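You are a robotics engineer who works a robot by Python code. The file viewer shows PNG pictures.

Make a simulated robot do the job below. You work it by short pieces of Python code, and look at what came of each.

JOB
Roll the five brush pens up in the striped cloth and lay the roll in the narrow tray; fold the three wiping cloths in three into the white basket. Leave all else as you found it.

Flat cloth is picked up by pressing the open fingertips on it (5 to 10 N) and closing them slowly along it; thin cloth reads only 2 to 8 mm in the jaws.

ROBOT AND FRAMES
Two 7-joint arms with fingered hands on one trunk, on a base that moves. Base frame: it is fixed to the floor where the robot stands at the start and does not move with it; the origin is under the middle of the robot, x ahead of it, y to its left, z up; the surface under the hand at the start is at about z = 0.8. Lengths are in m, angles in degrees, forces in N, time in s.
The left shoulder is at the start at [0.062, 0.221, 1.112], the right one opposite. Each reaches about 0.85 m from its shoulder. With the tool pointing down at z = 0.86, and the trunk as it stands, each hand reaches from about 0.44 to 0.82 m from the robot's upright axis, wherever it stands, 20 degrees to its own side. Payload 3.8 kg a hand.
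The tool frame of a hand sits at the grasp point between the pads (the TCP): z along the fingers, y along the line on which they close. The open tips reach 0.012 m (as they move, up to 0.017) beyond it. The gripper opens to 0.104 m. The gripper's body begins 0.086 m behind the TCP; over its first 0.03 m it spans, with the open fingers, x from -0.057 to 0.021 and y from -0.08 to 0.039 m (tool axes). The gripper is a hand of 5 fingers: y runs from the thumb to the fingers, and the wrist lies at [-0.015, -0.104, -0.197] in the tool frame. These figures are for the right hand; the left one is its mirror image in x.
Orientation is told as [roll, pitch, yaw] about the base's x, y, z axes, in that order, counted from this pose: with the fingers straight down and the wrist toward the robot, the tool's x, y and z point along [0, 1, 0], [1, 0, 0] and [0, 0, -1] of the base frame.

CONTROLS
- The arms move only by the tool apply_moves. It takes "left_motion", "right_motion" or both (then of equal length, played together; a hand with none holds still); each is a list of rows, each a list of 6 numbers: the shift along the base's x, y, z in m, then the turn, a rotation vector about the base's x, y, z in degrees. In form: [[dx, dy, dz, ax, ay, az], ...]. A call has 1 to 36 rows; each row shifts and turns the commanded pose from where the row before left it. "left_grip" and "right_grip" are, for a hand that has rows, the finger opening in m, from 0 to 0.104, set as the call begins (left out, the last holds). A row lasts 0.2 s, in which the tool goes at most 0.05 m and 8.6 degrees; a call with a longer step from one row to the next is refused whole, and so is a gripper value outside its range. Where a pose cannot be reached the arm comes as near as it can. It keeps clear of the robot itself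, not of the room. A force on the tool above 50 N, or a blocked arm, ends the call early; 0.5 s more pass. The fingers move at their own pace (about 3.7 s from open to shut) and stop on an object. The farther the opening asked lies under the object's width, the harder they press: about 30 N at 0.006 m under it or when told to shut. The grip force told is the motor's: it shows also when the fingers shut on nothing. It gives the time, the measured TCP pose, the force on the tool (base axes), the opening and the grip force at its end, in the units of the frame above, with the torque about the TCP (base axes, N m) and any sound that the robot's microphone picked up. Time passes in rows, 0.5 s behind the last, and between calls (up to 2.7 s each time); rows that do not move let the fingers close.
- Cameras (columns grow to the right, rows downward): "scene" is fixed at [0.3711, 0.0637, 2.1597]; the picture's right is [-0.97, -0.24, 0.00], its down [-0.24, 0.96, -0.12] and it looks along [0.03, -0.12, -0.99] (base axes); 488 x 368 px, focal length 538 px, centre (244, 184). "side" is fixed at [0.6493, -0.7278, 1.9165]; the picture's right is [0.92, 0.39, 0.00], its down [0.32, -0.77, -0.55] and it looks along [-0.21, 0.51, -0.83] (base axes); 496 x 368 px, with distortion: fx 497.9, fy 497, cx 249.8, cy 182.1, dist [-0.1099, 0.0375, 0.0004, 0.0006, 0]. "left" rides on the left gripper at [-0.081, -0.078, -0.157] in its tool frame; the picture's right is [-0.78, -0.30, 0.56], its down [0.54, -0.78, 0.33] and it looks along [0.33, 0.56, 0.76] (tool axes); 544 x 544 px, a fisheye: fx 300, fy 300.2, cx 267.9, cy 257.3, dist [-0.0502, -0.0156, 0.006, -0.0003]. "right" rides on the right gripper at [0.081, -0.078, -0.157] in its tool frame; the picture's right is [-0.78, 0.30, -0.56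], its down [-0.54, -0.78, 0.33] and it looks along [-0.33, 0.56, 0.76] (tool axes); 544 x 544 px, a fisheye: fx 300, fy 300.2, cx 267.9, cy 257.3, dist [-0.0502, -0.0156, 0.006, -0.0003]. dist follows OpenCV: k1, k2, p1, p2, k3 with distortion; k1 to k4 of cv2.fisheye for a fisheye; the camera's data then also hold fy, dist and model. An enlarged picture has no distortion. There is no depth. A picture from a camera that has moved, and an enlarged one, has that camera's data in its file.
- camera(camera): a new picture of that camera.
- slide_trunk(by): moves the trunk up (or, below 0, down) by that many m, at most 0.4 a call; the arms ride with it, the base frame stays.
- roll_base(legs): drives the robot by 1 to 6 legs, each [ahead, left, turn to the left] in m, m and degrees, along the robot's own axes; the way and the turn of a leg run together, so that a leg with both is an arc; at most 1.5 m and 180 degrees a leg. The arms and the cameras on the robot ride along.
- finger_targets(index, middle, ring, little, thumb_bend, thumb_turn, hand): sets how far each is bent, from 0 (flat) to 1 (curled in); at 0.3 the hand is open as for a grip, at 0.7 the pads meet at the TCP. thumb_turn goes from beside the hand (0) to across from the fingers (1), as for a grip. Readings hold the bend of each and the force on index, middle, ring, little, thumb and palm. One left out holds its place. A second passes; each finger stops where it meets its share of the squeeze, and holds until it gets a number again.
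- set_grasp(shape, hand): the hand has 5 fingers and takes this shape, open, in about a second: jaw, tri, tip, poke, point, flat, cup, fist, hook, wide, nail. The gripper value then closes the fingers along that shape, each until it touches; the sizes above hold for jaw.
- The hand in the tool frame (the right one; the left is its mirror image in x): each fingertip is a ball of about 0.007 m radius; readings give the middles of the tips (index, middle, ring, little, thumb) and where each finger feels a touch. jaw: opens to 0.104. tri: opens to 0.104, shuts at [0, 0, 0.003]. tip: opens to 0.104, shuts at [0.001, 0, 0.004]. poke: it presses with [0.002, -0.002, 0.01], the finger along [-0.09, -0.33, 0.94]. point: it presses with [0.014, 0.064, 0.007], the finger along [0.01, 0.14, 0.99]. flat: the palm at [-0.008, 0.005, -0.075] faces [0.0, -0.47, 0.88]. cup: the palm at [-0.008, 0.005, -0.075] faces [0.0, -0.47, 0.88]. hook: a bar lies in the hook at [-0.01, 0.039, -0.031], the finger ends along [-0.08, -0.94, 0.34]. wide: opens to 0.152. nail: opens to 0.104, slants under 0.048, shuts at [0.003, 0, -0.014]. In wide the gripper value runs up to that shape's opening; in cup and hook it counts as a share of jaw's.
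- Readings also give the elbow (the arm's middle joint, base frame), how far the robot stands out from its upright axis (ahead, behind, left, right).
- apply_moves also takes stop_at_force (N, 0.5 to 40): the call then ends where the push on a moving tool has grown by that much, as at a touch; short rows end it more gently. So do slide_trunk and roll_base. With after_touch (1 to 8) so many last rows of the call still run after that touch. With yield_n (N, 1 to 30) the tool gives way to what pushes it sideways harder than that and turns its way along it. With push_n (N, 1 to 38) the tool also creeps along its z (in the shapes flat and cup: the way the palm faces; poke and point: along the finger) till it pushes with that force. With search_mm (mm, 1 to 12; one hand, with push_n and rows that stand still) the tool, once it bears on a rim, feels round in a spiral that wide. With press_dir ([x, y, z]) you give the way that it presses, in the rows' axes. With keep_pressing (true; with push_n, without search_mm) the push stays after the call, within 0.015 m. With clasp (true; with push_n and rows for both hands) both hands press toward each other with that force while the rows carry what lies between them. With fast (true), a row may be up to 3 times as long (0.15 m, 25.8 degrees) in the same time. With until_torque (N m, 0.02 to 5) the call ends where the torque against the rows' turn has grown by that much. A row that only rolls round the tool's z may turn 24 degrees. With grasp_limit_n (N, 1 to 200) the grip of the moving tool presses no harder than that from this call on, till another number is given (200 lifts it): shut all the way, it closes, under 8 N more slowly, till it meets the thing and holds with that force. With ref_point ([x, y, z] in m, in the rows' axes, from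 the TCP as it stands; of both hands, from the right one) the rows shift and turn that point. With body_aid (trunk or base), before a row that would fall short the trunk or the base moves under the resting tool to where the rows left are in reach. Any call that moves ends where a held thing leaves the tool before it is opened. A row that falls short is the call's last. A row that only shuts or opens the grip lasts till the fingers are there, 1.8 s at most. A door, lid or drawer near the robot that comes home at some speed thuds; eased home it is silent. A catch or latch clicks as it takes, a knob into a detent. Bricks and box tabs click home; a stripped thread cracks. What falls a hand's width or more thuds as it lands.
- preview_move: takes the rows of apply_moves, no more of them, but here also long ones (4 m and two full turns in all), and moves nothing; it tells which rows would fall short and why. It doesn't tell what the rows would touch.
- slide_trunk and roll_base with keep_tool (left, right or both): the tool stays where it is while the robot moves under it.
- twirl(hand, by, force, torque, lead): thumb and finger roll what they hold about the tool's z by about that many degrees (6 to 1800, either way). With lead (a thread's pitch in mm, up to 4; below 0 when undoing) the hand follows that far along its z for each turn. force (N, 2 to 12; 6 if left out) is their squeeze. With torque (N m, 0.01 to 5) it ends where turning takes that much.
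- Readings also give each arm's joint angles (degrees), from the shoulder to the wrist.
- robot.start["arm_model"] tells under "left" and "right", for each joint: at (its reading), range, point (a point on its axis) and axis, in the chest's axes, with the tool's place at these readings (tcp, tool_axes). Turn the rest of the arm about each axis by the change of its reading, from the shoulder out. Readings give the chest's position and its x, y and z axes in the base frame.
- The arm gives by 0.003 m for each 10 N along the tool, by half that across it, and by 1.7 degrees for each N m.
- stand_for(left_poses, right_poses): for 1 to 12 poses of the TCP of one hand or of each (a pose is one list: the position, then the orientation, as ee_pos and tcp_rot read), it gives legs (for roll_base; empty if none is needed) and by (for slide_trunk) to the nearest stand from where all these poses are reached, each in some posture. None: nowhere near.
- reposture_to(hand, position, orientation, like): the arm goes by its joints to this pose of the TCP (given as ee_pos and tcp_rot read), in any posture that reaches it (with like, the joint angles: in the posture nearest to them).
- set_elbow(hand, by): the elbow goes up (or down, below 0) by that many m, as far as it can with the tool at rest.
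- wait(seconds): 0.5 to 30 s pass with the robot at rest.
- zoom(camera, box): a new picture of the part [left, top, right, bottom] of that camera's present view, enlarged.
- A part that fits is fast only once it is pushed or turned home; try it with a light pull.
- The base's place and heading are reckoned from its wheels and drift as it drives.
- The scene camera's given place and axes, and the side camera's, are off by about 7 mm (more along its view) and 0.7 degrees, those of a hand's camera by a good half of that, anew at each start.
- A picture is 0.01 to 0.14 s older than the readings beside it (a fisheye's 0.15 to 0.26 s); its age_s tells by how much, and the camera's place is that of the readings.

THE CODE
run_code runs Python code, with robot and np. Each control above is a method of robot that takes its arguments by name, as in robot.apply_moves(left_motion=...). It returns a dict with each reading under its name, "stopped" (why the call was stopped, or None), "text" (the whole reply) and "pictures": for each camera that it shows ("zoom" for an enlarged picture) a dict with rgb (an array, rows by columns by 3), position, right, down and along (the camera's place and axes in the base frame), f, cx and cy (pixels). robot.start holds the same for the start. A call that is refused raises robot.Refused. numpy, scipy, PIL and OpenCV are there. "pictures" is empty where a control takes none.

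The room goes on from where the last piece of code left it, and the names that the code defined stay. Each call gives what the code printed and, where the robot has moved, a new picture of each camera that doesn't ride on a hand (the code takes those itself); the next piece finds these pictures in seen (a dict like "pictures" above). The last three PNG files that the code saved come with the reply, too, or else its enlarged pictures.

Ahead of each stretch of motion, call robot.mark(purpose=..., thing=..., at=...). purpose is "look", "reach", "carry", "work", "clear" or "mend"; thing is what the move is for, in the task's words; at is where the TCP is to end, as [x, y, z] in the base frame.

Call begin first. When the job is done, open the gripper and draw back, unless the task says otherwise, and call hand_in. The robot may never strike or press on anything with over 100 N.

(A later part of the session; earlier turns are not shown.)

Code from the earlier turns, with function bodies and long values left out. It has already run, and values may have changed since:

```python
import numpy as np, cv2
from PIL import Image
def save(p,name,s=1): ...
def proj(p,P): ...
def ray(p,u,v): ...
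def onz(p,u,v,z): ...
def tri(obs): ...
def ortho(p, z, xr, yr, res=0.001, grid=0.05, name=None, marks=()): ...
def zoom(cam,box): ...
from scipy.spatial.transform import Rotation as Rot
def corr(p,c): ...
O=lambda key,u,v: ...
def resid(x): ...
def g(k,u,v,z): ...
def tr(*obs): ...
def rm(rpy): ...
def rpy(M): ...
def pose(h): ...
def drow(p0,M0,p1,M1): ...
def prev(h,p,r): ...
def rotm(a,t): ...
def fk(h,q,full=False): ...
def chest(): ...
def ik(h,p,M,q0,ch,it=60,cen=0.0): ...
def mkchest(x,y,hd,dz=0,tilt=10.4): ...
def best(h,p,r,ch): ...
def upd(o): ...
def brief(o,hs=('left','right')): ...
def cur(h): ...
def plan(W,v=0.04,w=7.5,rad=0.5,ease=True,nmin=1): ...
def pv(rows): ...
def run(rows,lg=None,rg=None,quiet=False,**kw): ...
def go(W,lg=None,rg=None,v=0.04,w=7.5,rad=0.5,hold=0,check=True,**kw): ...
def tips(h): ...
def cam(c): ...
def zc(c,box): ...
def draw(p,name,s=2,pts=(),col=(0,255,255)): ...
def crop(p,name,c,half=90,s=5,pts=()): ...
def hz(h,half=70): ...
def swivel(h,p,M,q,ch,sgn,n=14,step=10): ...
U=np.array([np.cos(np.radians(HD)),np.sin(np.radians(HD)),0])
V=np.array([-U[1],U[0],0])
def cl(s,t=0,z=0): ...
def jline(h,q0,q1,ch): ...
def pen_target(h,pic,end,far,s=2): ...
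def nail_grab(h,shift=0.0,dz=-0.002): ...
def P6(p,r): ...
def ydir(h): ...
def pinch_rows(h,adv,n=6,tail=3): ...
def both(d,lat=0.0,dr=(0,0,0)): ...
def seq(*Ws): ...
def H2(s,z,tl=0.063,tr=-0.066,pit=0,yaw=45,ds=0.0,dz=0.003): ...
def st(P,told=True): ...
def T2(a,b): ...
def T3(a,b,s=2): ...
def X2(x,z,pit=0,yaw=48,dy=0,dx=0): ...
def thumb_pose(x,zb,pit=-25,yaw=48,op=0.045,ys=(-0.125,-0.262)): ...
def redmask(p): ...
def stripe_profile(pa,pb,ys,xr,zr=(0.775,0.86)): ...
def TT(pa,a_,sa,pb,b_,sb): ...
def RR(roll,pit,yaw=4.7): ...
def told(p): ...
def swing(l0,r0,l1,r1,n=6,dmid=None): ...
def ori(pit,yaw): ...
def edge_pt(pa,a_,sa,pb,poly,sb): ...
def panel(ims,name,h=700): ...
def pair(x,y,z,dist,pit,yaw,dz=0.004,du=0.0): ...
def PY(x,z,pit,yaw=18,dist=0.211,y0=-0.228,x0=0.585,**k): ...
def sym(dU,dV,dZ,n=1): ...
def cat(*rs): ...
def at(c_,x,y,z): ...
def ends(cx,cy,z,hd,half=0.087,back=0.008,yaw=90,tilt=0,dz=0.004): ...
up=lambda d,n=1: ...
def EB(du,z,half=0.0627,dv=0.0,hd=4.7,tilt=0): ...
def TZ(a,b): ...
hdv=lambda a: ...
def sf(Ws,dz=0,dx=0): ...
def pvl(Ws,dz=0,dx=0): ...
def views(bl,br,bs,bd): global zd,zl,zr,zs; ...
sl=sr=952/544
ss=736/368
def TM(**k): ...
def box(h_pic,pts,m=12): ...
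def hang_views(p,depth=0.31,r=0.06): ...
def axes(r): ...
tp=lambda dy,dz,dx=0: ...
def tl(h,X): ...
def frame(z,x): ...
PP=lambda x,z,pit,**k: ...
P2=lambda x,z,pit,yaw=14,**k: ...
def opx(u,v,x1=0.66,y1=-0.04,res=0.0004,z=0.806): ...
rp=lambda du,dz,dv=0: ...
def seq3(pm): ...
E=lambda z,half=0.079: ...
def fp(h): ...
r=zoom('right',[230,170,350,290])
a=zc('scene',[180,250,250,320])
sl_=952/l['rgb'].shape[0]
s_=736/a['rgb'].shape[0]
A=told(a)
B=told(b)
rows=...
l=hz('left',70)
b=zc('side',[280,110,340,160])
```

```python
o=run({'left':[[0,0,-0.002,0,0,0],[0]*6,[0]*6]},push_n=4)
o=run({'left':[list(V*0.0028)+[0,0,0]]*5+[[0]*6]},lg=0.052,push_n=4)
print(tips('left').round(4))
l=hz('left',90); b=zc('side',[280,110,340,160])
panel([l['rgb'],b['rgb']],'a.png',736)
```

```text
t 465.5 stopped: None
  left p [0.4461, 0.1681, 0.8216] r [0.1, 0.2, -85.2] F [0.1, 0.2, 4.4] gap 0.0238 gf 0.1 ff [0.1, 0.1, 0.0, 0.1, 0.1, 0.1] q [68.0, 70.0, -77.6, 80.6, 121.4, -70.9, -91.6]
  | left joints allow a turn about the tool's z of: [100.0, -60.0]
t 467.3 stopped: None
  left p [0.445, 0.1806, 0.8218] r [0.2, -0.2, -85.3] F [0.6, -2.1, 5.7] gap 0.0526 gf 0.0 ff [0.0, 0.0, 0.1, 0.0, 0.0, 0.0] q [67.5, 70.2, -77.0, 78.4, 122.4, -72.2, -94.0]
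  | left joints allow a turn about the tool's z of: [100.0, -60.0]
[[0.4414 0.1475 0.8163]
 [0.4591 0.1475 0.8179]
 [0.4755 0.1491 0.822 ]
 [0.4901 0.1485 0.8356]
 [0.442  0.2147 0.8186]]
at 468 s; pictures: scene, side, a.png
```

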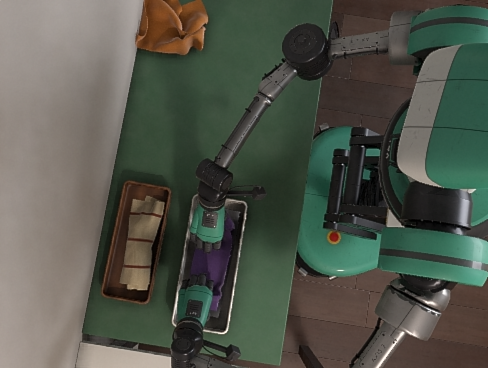

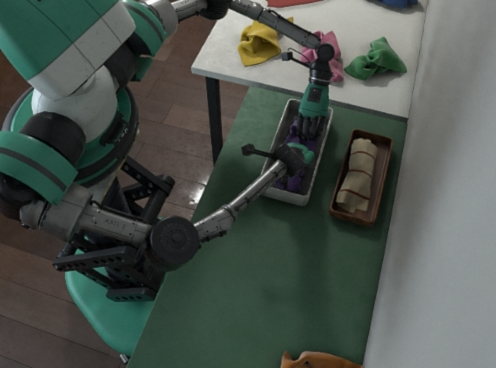

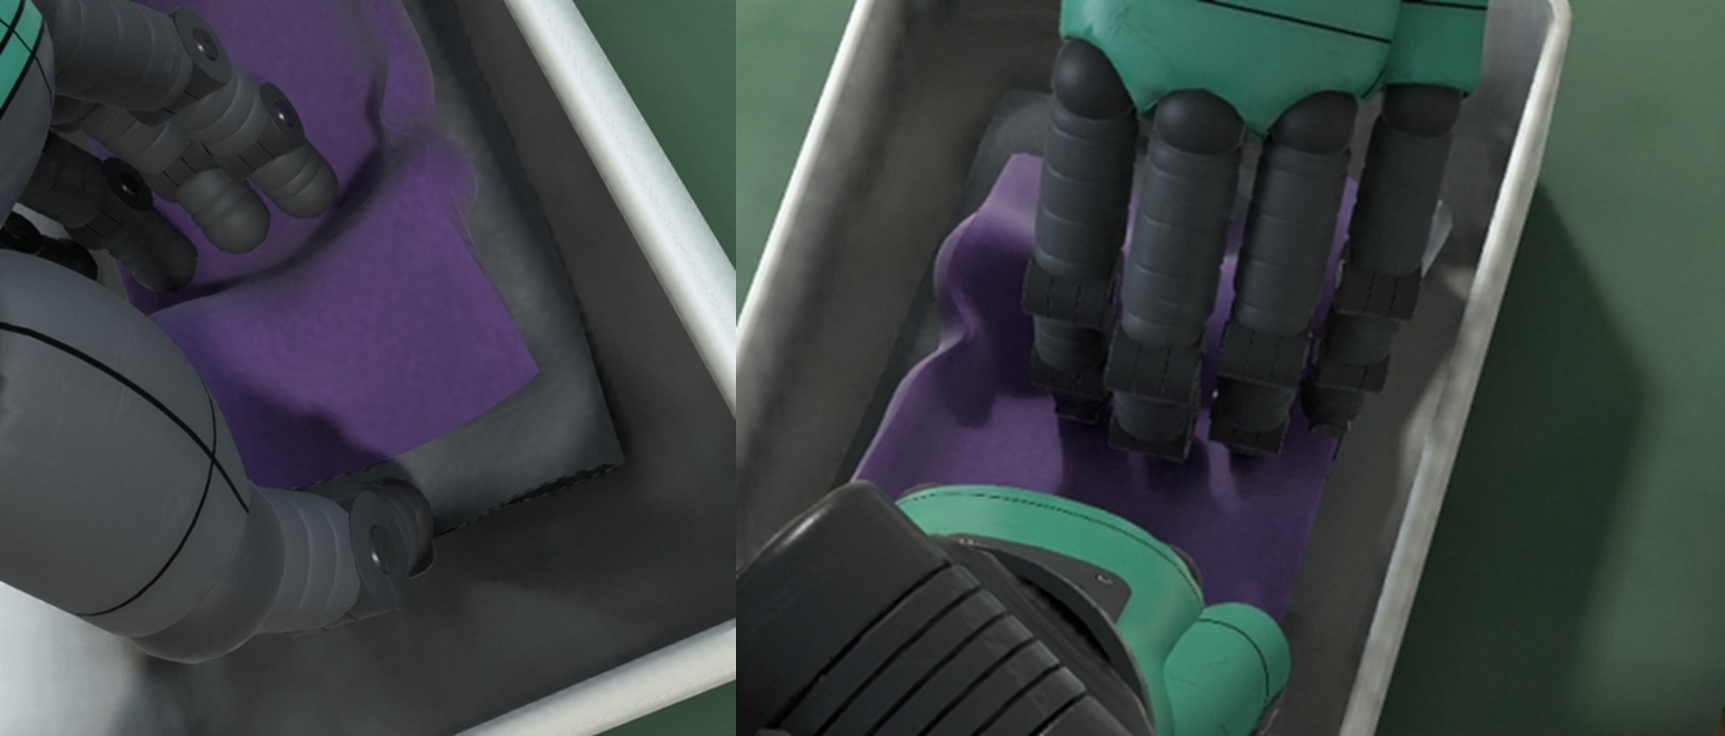

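```python
rot=lambda a:list(U*a)
rows=[[0,0,0.013]+rot(-1),list(-V*0.003+[0,0,0.007])+rot(-2),list(-V*0.003)+rot(-2),list(-V*0.003)+rot(-2),list(-V*0.002)+rot(-2),[0,0,-0.008,0,0,0],[0,0,-0.008,0,0,0]]
o=run({'left':rows},lg=0.024)
o=run({'left':[[0,0,-0.001,0,0,0],[0]*6,[0]*6]},push_n=3.5,press_dir=[0,0,-1])
print(tips('left').round(4))
l=hz('left',90); b=zc('side',[280,110,340,160])
panel([l['rgb'],b['rgb']],'a.png',736)
```

```text
t 469.4 stopped: None
  left p [0.445, 0.1722, 0.8229] r [0.2, -8.3, -85.3] F [0.0, 0.3, 1.8] gap 0.0242 gf 0.1 ff [0.0, 0.1, 0.0, 0.0, 0.0, 0.0] q [64.1, 69.1, -74.4, 74.1, 130.4, -74.6, -99.8]
  | left joints allow a turn about the tool's z of: [90.0, -60.0]
t 470.2 stopped: None
  left p [0.4452, 0.1722, 0.8224] r [0.3, -8.2, -85.3] F [-0.3, 0.7, 3.2] gap 0.025 gf 0.1 ff [0.0, 0.1, 0.0, 0.0, 0.0, 0.1] q [64.1, 69.1, -74.3, 74.0, 130.3, -74.5, -99.9]
  | left joints allow a turn about the tool's z of: [90.0, -60.0]
[[0.4409 0.153  0.8215]
 [0.4579 0.1537 0.8214]
 [0.4749 0.1541 0.8254]
 [0.4893 0.1555 0.8389]
 [0.4437 0.1913 0.8166]]
at 470 s; pictures: scene, side, a.png
```

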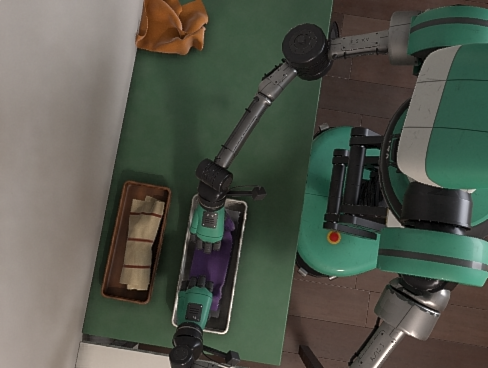

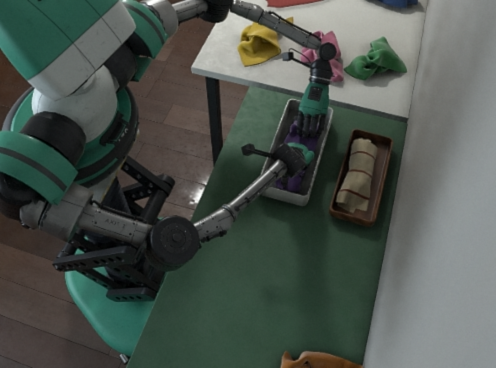

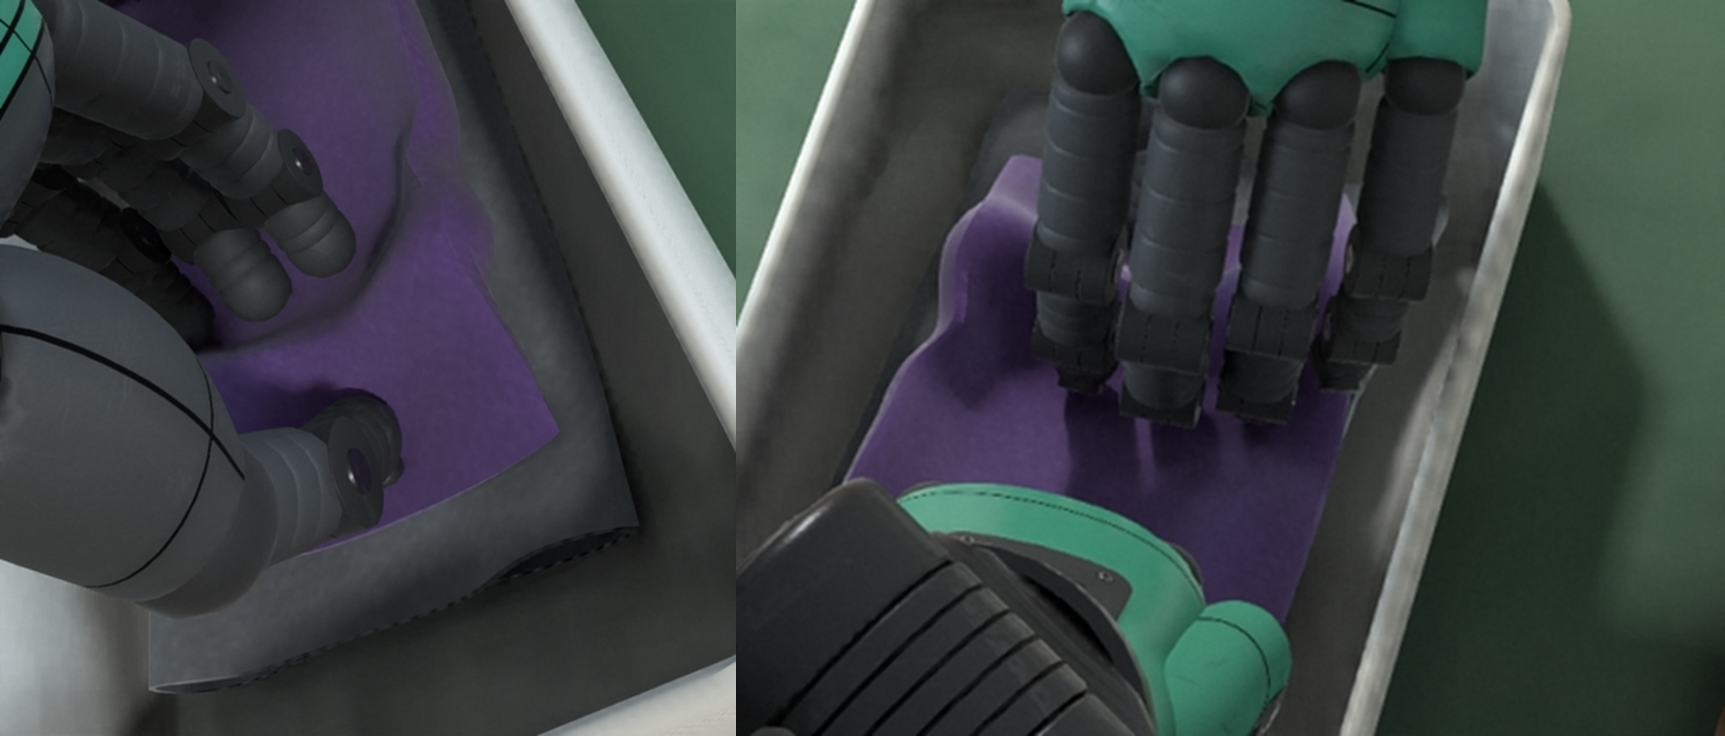

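```python
o=run({'left':[list(V*0.004)+[0,0,0]]*5+[[0]*6],'right':[[0]*6]*6},push_n=3,press_dir=[0,0,-1])
print(tips('left').round(4))
l=hz('left',90); b=zc('side',[280,110,340,160])
panel([l['rgb'],b['rgb']],'a.png',736)
```

```text
t 471.9 stopped: None
  left p [0.4445, 0.1894, 0.8224] r [0.3, -8.5, -85.5] F [0.7, -4.8, 3.7] gap 0.0242 gf 0.1 ff [0.0, 0.0, 0.0, 0.0, 0.0, 0.0] q [63.8, 68.6, -73.6, 70.2, 130.9, -77.1, -102.5]
  right p [0.4569, 0.0176, 0.8215] r [-0.1, 0.1, 94.5] F [0.1, 2.9, 3.0] gap 0.053 gf 0.0 ff [0.0, 0.0, 0.1, 0.1, 0.1, 0.1] q [73.2, -0.7, -84.1, 65.6, 83.8, -52.6, -30.5]
  | left joints allow a turn about the tool's z of: [90.0, -60.0] / right joints allow a turn about the tool's z of: [110.0, -30.0]
[[0.4401 0.1702 0.8216]
 [0.4574 0.1681 0.82  ]
 [0.4741 0.1712 0.8255]
 [0.4886 0.1726 0.839 ]
 [0.4434 0.2081 0.817 ]]
at 472 s; pictures: scene, side, a.png
```

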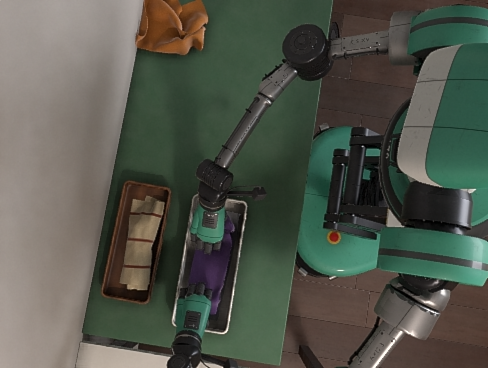

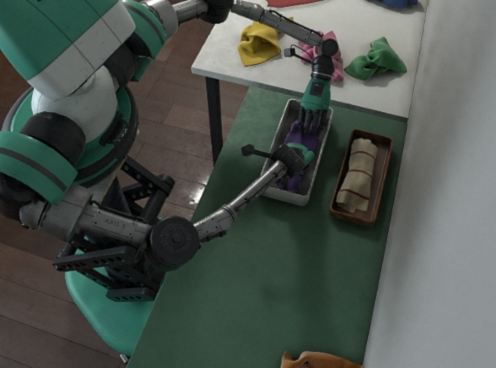

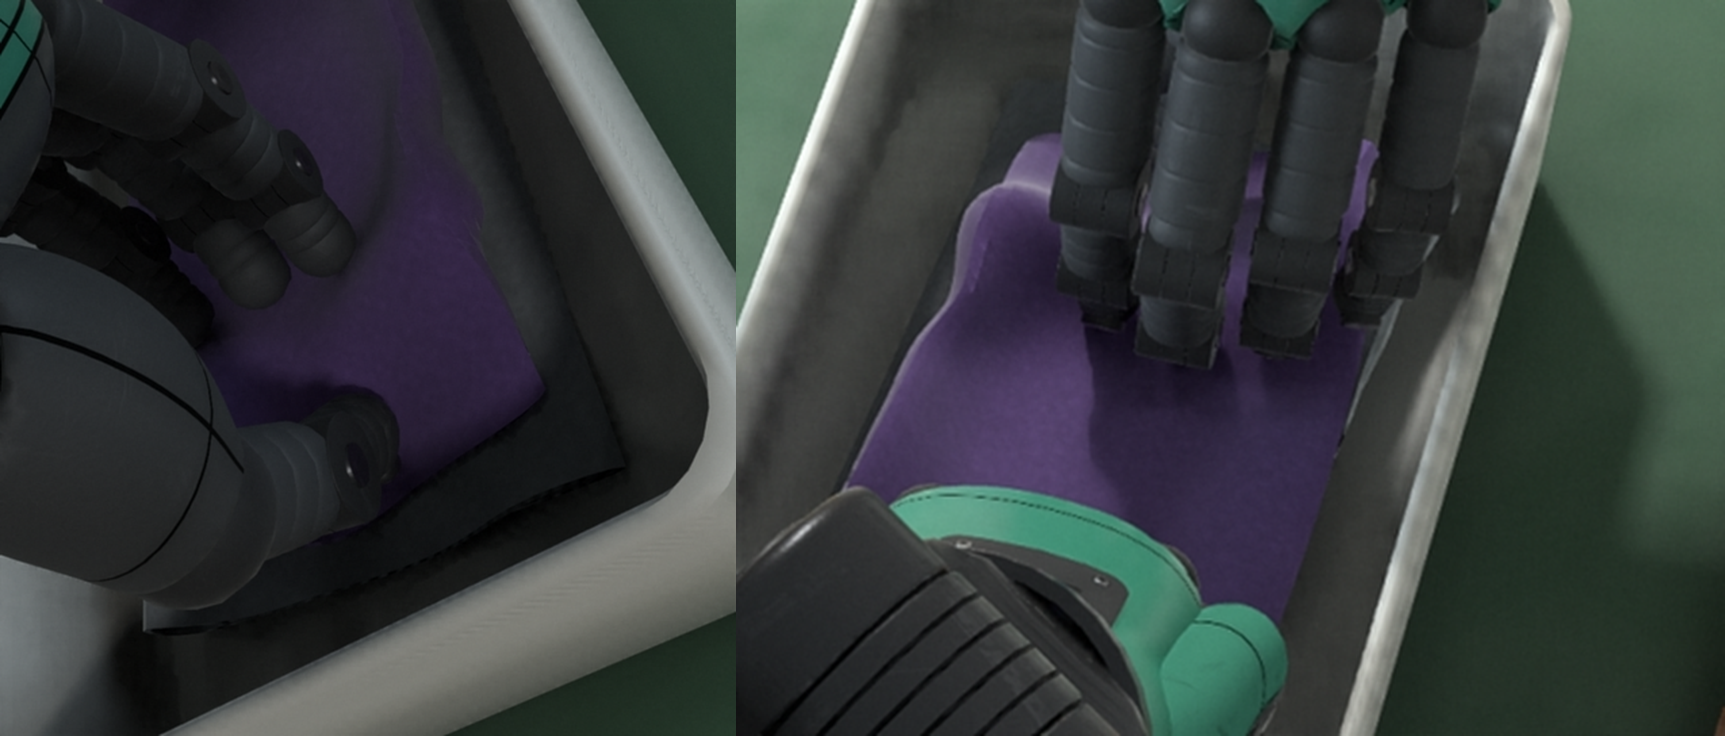

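```python
robot.mark(purpose='clear',thing='purple wiping cloth',at=[0.457,0.005,0.93])
rows={'left':[[0,0,0.008,0,0,0],[0,0,0.02,0,0,0],[0,0.004,0.035]+rot(4),[0,0.008,0.04]+rot(4)],
      'right':[[0,0,0.008,0,0,0],[0,0,0.02,0,0,0],[0,-0.006,0.035,0,0,0],[0,-0.015,0.04,0,0,0]]}
o=run(rows)
a=zc('scene',[160,180,260,340]); b=zc('side',[245,85,355,215])
l=zoom('left',[150,170,410,430]); r=zoom('right',[130,170,390,430])
panel([a['rgb'],b['rgb']],'b.png',736); panel([l['rgb'],r['rgb']],'a.png',736)
```

```text
t 473.9 stopped: None
  left p [0.4442, 0.2028, 0.9226] r [0.0, -0.6, -85.4] F [0.2, 0.0, -1.2] gap 0.0226 gf 0.2 ff [0.1, 0.0, 0.1, 0.1, 0.1, 0.0] q [73.1, 74.3, -68.8, 80.6, 121.7, -84.8, -87.6]
  right p [0.4577, -0.0042, 0.9218] r [0.0, 0.4, 94.5] F [0.1, -0.1, -0.2] gap 0.0523 gf 0.0 ff [0.1, 0.0, 0.1, 0.0, 0.0, 0.1] q [81.5, 5.4, -79.2, 77.2, 86.6, -61.2, -23.1]
  | left joints allow a turn about the tool's z of: [100.0, -230.0] / right joints allow a turn about the tool's z of: [130.0, -50.0]
at 474 s; pictures: scene, side, b.png, a.png
```

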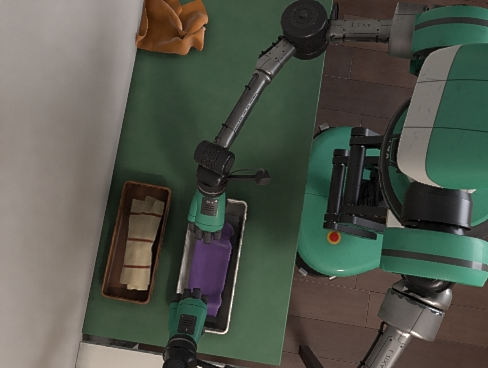

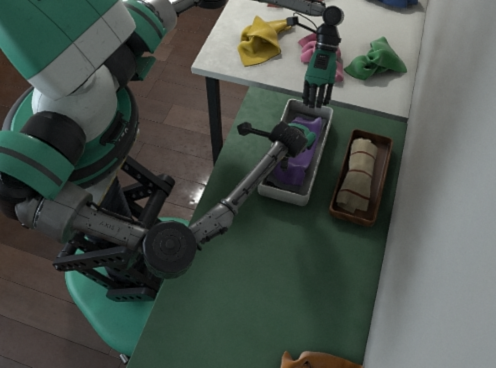

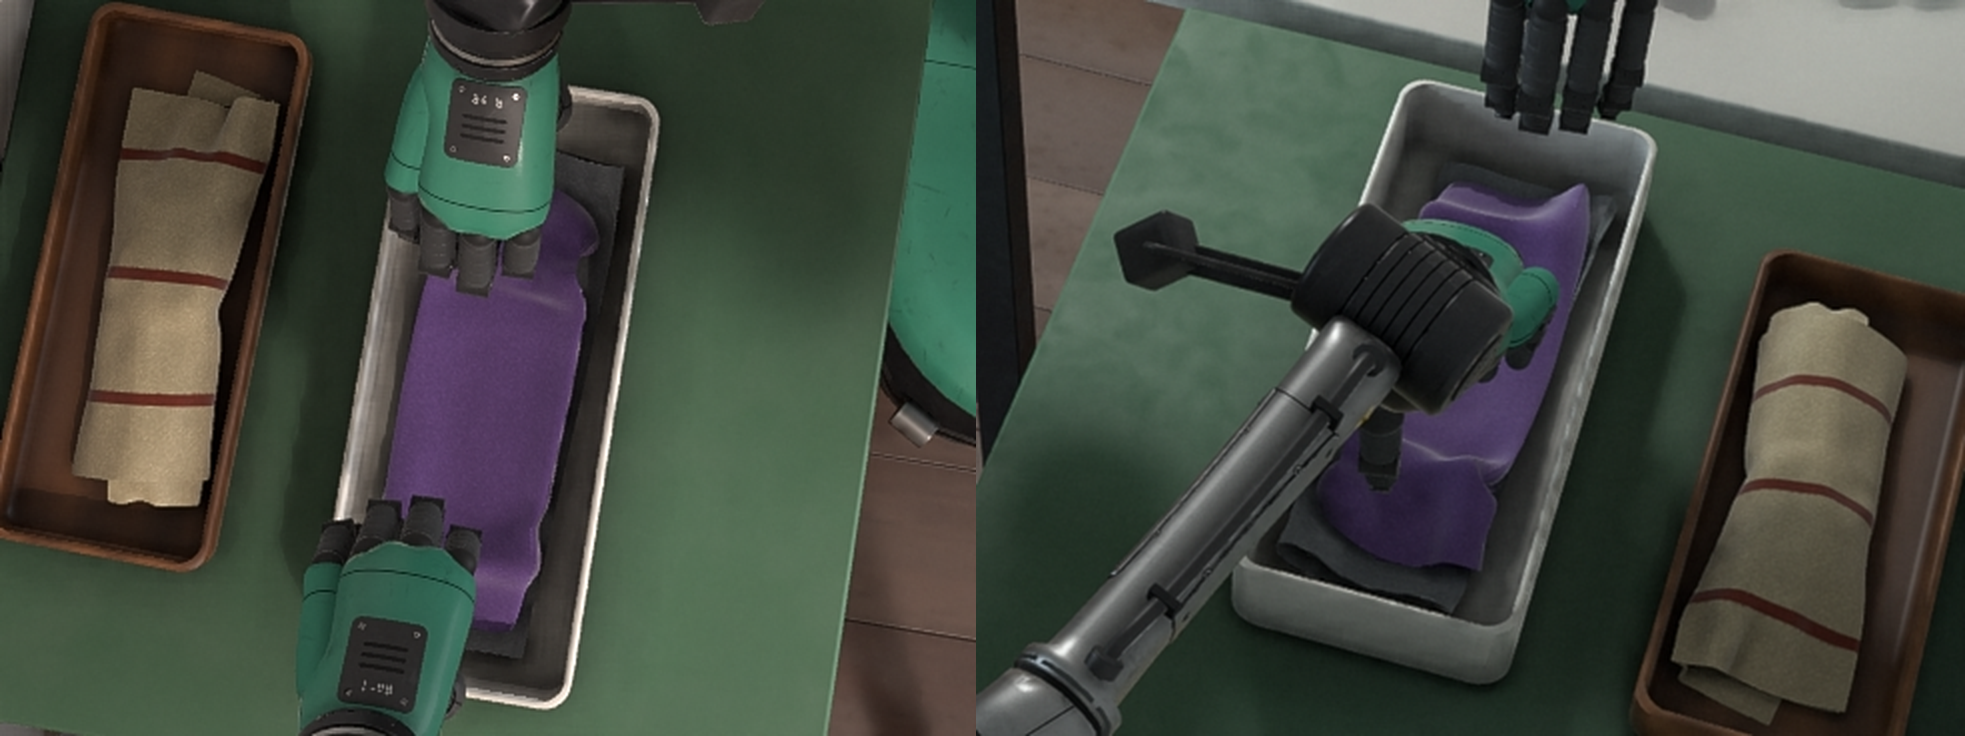

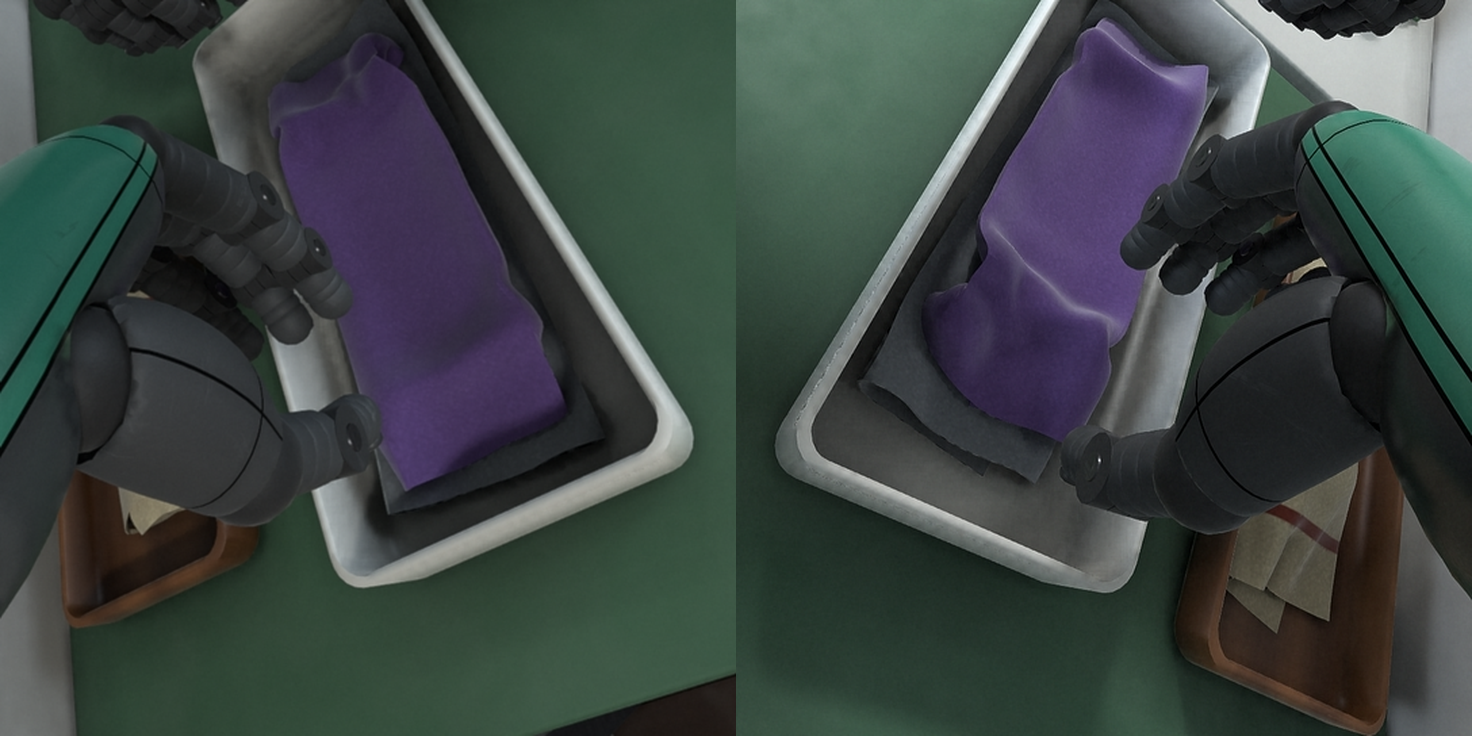

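```python
views([215,170,345,270],[175,245,305,375],[175,205,255,265],[260,150,320,205])
print(sl,ss)
```

```text
1.75 2.0
at 474 s; pictures: a.png, b.png
```

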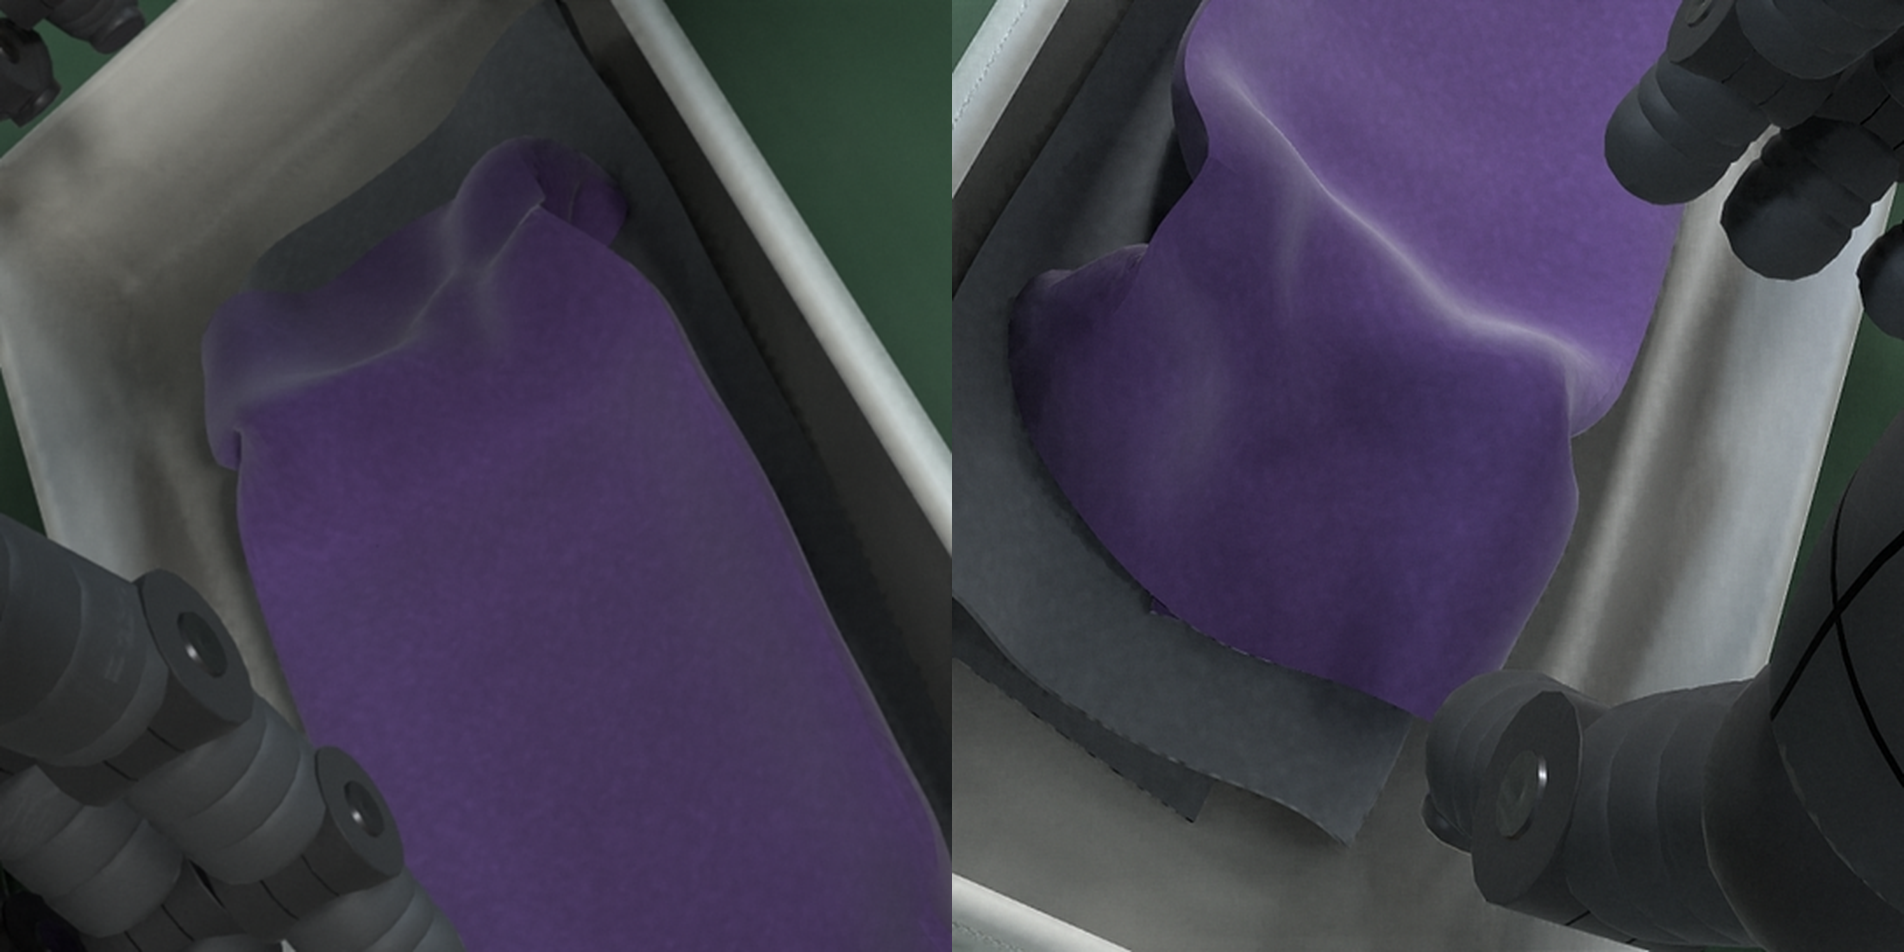

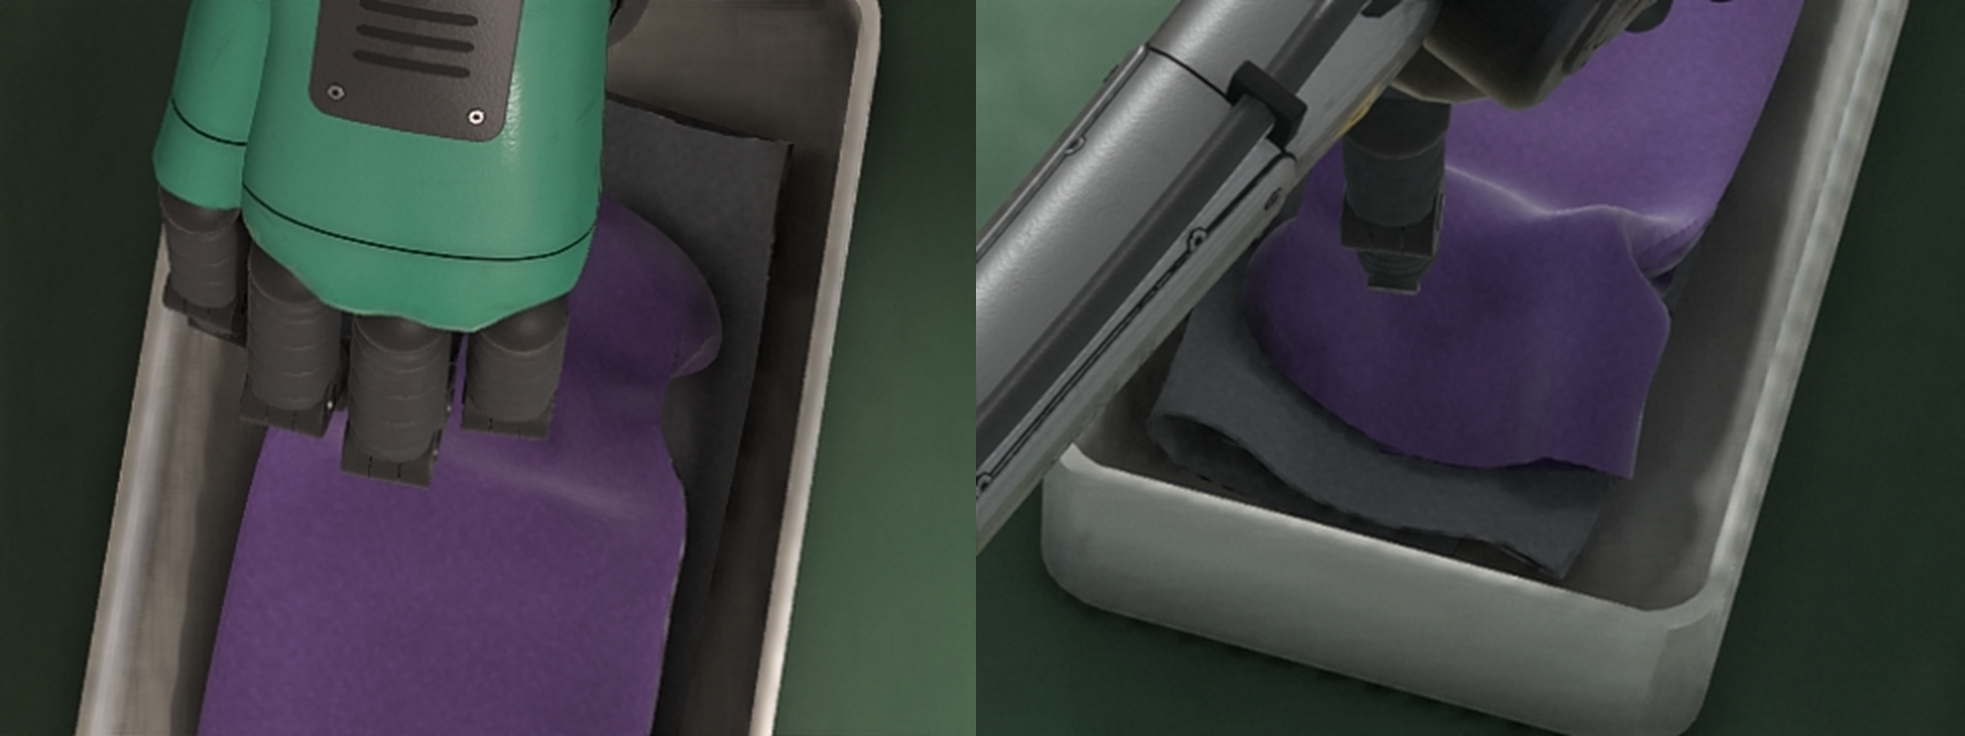

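```python
print('ripple far',TM(l=(240,425),r=(1565-952,360),d=(1622-976,215)))
print('far corner',TM(l=(240,292),r=(1460-952,735),d=(1633-976,476)))
print('near bulge',TM(l=(628,205),r=(1040-952,272),s=(716,355)))
print('near notch',TM(l=(542,205),r=(1148-952,245),s=(665,385)))
sc=told(zc('scene',[160,180,260,340]))
ortho(sc,0.825,(0.36,0.54),(-0.08,0.29),res=0.0004,name='a.png')
lz=zoom('left',[150,170,410,430]); rz=zoom('right',[130,170,390,430])
im1=ortho(lz,0.825,(0.36,0.54),(-0.08,0.29),res=0.0004); im2=ortho(rz,0.825,(0.36,0.54),(-0.08,0.29),res=0.0004)
Image.fromarray(np.vstack([im1,im2])).save('b.png')
```

```text
ripple far (array([0.4815, 0.0397, 0.8461]), array([0.0024, 0.0032, 0.0026]))
far corner (array([ 0.4952, -0.0078,  0.8272]), array([0.0082, 0.0036, 0.0067]))
near bulge (array([0.4142, 0.0202, 0.8196]), array([0.0011, 0.001 , 0.0021]))
near notch (array([0.4224, 0.0268, 0.836 ]), array([0.0021, 0.0019, 0.0031]))
at 474 s; pictures: a.png, b.png
```

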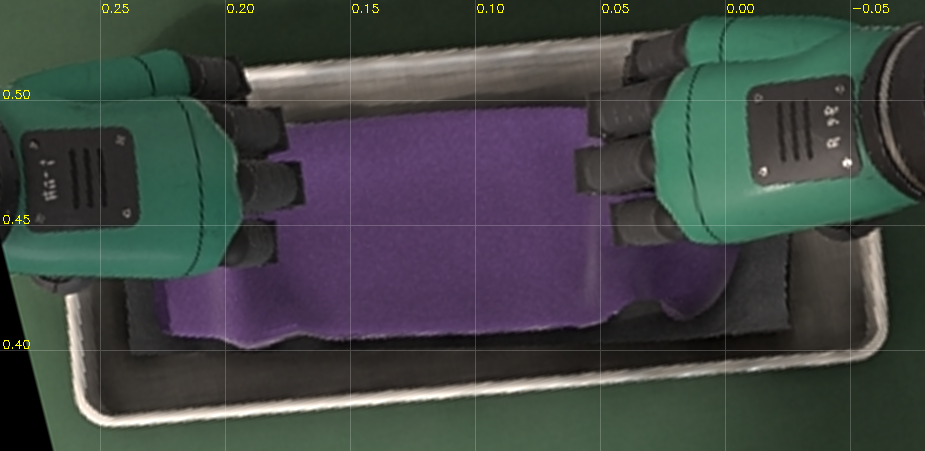

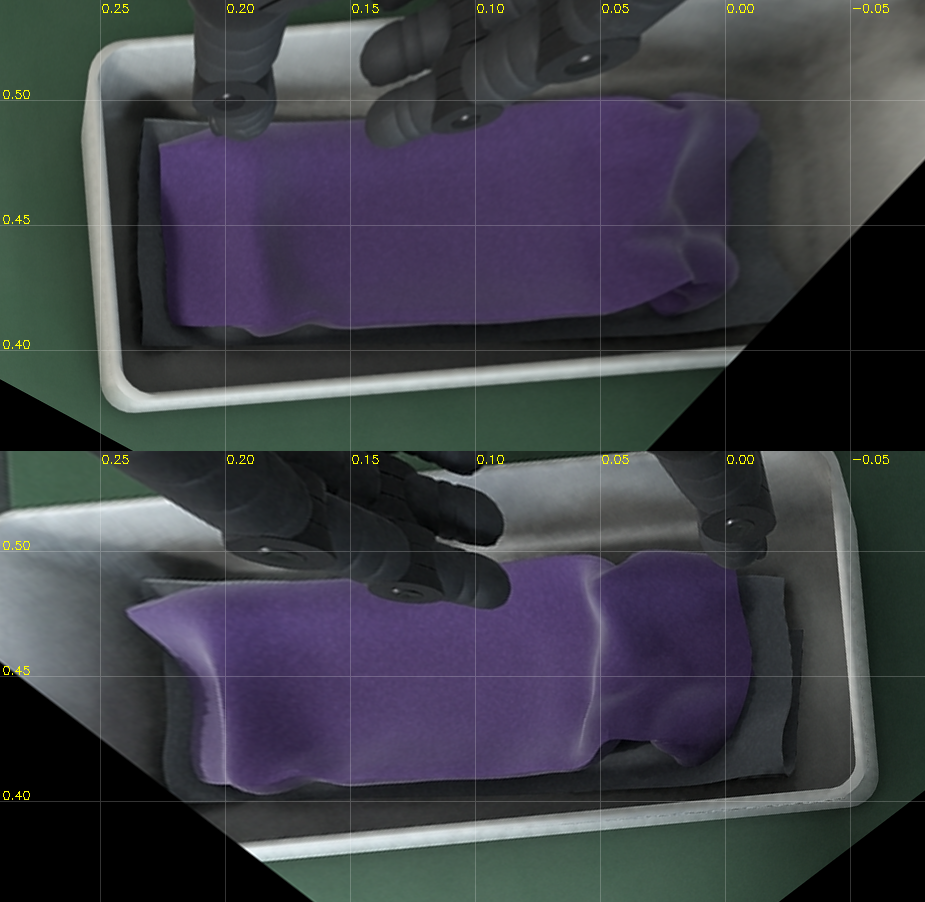

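```python
def tiltU(yaw,a): return rpy(Rot.from_rotvec(U*np.radians(a)).as_matrix()@rm([0,0,yaw]))
Rr=tiltU(94.7,9); Rl=tiltU(-85.3,-8.5)
# thumb offsets
tr=np.array([0,-0.034,0.003]); tlf=np.array([0,-0.020,0.004])
pr=np.array([0.447,0.005,0.8185])-rm(Rr)@tr; pl=np.array([0.444,0.210,0.8185])-rm(Rl)@tlf
print(pr,pl)
robot.mark(purpose='mend',thing='purple wiping cloth',at=[float(v) for v in pr])
W={'left':[np.r_[pl+[0,0,0.03],Rl],np.r_[pl,Rl]],'right':[np.r_[pr+[0,0,0.035],Rr],np.r_[pr,Rr]]}
o=go(W,v=0.025)
o=run(sym(0,0,-0.0005,3),push_n=3,press_dir=[0,0,-1])
print(tips('left').round(4),tips('right').round(4))
l=hz('left',90); r=hz('right',90); panel([l['rgb'],r['rgb']],'a.png',736)
```

```text
[0.4443 0.038  0.8268] [0.4456 0.1909 0.8254]
preview 6 rows: every row is in reach
t 475.6 stopped: None
  left p [0.4456, 0.1908, 0.8256] r [0.1, -8.4, -85.2] F [0.3, 0.1, -1.0] gap 0.0226 gf 0.0 ff [0.0, 0.0, 0.0, 0.0, 0.1, 0.1] q [64.0, 68.6, -73.3, 70.2, 130.6, -77.5, -101.8]
  right p [0.4444, 0.0377, 0.8274] r [-0.1, -8.9, 94.9] F [0.2, -0.1, 0.4] gap 0.0523 gf 0.0 ff [0.1, 0.1, 0.0, 0.1, 0.0, 0.1] q [68.3, 1.4, -80.3, 69.3, 84.0, -46.8, -34.0]
  | left joints allow a turn about the tool's z of: [90.0, -60.0] / right joints allow a turn about the tool's z of: [110.0, -40.0]
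t 476.7 stopped: None
  left p [0.4454, 0.1912, 0.8223] r [0.2, -8.2, -85.1] F [-0.1, 0.5, 3.5] gap 0.023 gf 0.1 ff [0.0, 0.0, 0.0, 0.1, 0.1, 0.0] q [63.6, 68.3, -73.2, 69.7, 130.5, -77.2, -102.2]
  right p [0.4444, 0.0376, 0.8247] r [-0.1, -8.9, 94.9] F [0.6, -0.4, 3.3] gap 0.0523 gf 0.1 ff [0.0, 0.1, 0.0, 0.0, 0.1, 0.1] q [68.0, 1.2, -80.3, 68.8, 84.0, -46.7, -34.4]
  | left joints allow a turn about the tool's z of: [90.0, -60.0] / right joints allow a turn about the tool's z of: [110.0, -40.0]
[[0.4411 0.172  0.8215]
 [0.4584 0.1723 0.8211]
 [0.4751 0.1732 0.8253]
 [0.4896 0.1747 0.8387]
 [0.4435 0.2097 0.8167]] [[0.4351 0.0697 0.8265]
 [0.4529 0.071  0.8269]
 [0.4694 0.0732 0.8298]
 [0.484  0.0748 0.8426]
 [0.4474 0.004  0.8164]]
at 477 s; pictures: scene, side, a.png
```

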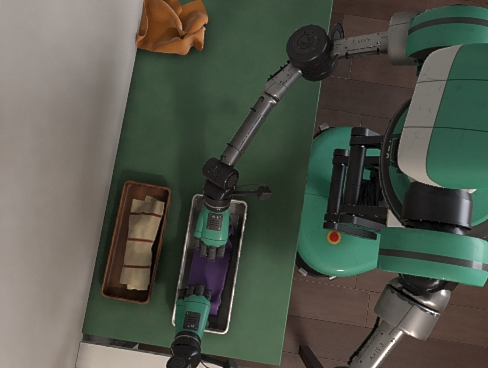

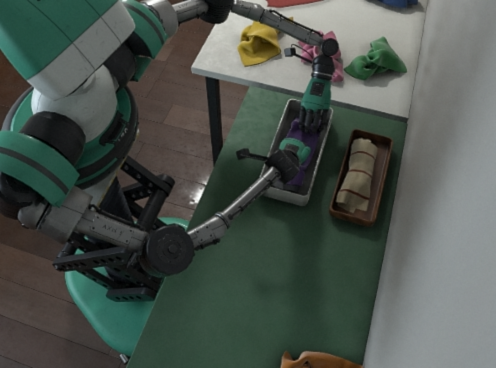

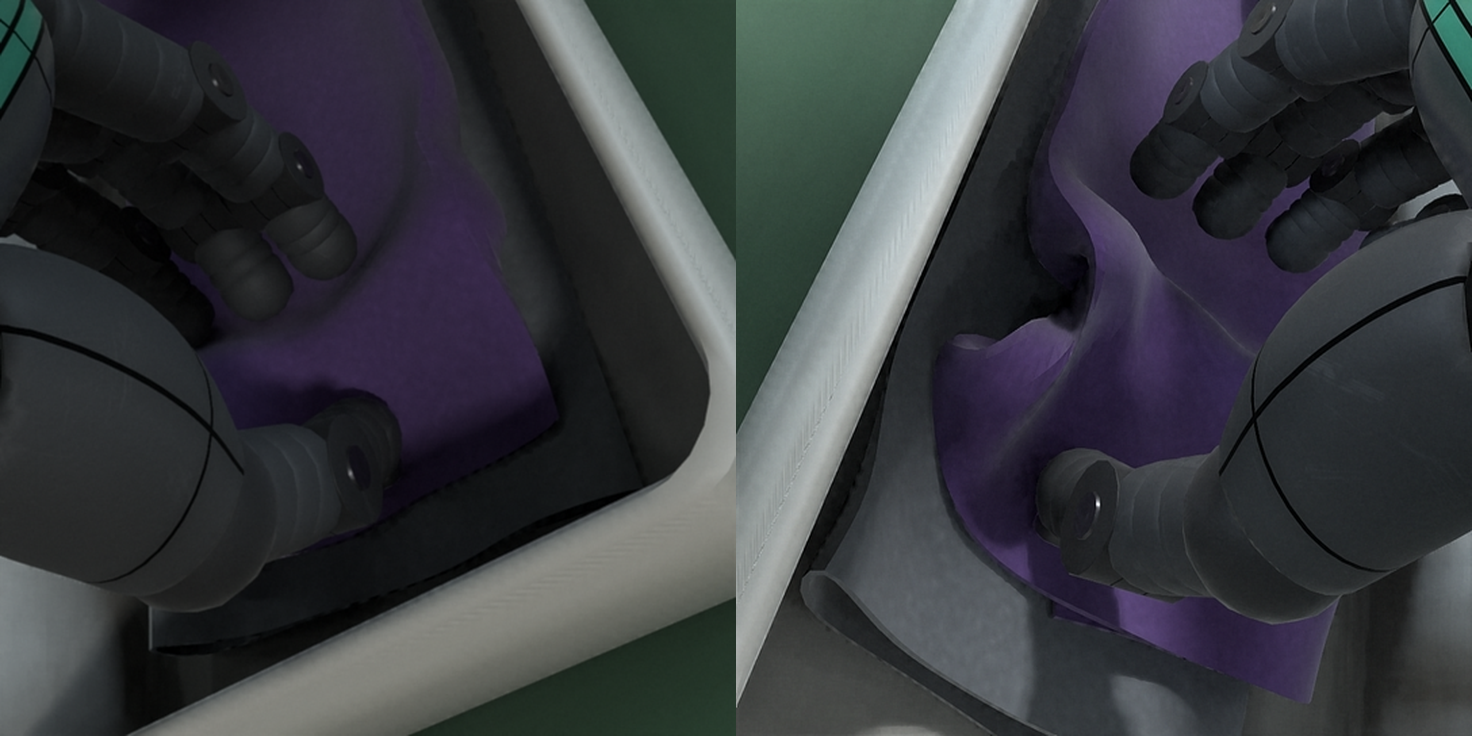

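```python
o=run({'right':[list(-V*0.0042)+[0,0,0]]*5+[[0]*6],'left':[list(V*0.0005)+[0,0,0]]*5+[[0]*6]},push_n=3,press_dir=[0,0,-1])
l=hz('left',90); r=hz('right',90); panel([l['rgb'],r['rgb']],'a.png',736)
a=zc('scene',[160,180,260,340]); b=zc('side',[245,85,355,215]); panel([a['rgb'],b['rgb']],'b.png',736)
```

```text
t 478.4 stopped: None
  right p [0.4453, 0.017, 0.8247] r [-0.1, -8.9, 95.0] F [0.4, 2.0, 4.1] gap 0.0519 gf 0.2 ff [0.0, 0.0, 0.0, 0.0, 0.0, 0.1] q [67.4, 5.3, -79.9, 73.2, 83.8, -47.1, -34.1]
  left p [0.4456, 0.1928, 0.8221] r [0.3, -8.4, -85.2] F [0.6, -1.8, 3.3] gap 0.0242 gf 0.0 ff [0.1, 0.1, 0.1, 0.1, 0.0, 0.1] q [63.6, 68.2, -73.1, 69.3, 130.6, -77.5, -102.6]
  | left joints allow a turn about the tool's z of: [90.0, -60.0] / right joints allow a turn about the tool's z of: [120.0, -50.0]
at 478 s; pictures: scene, side, a.png, b.png
```

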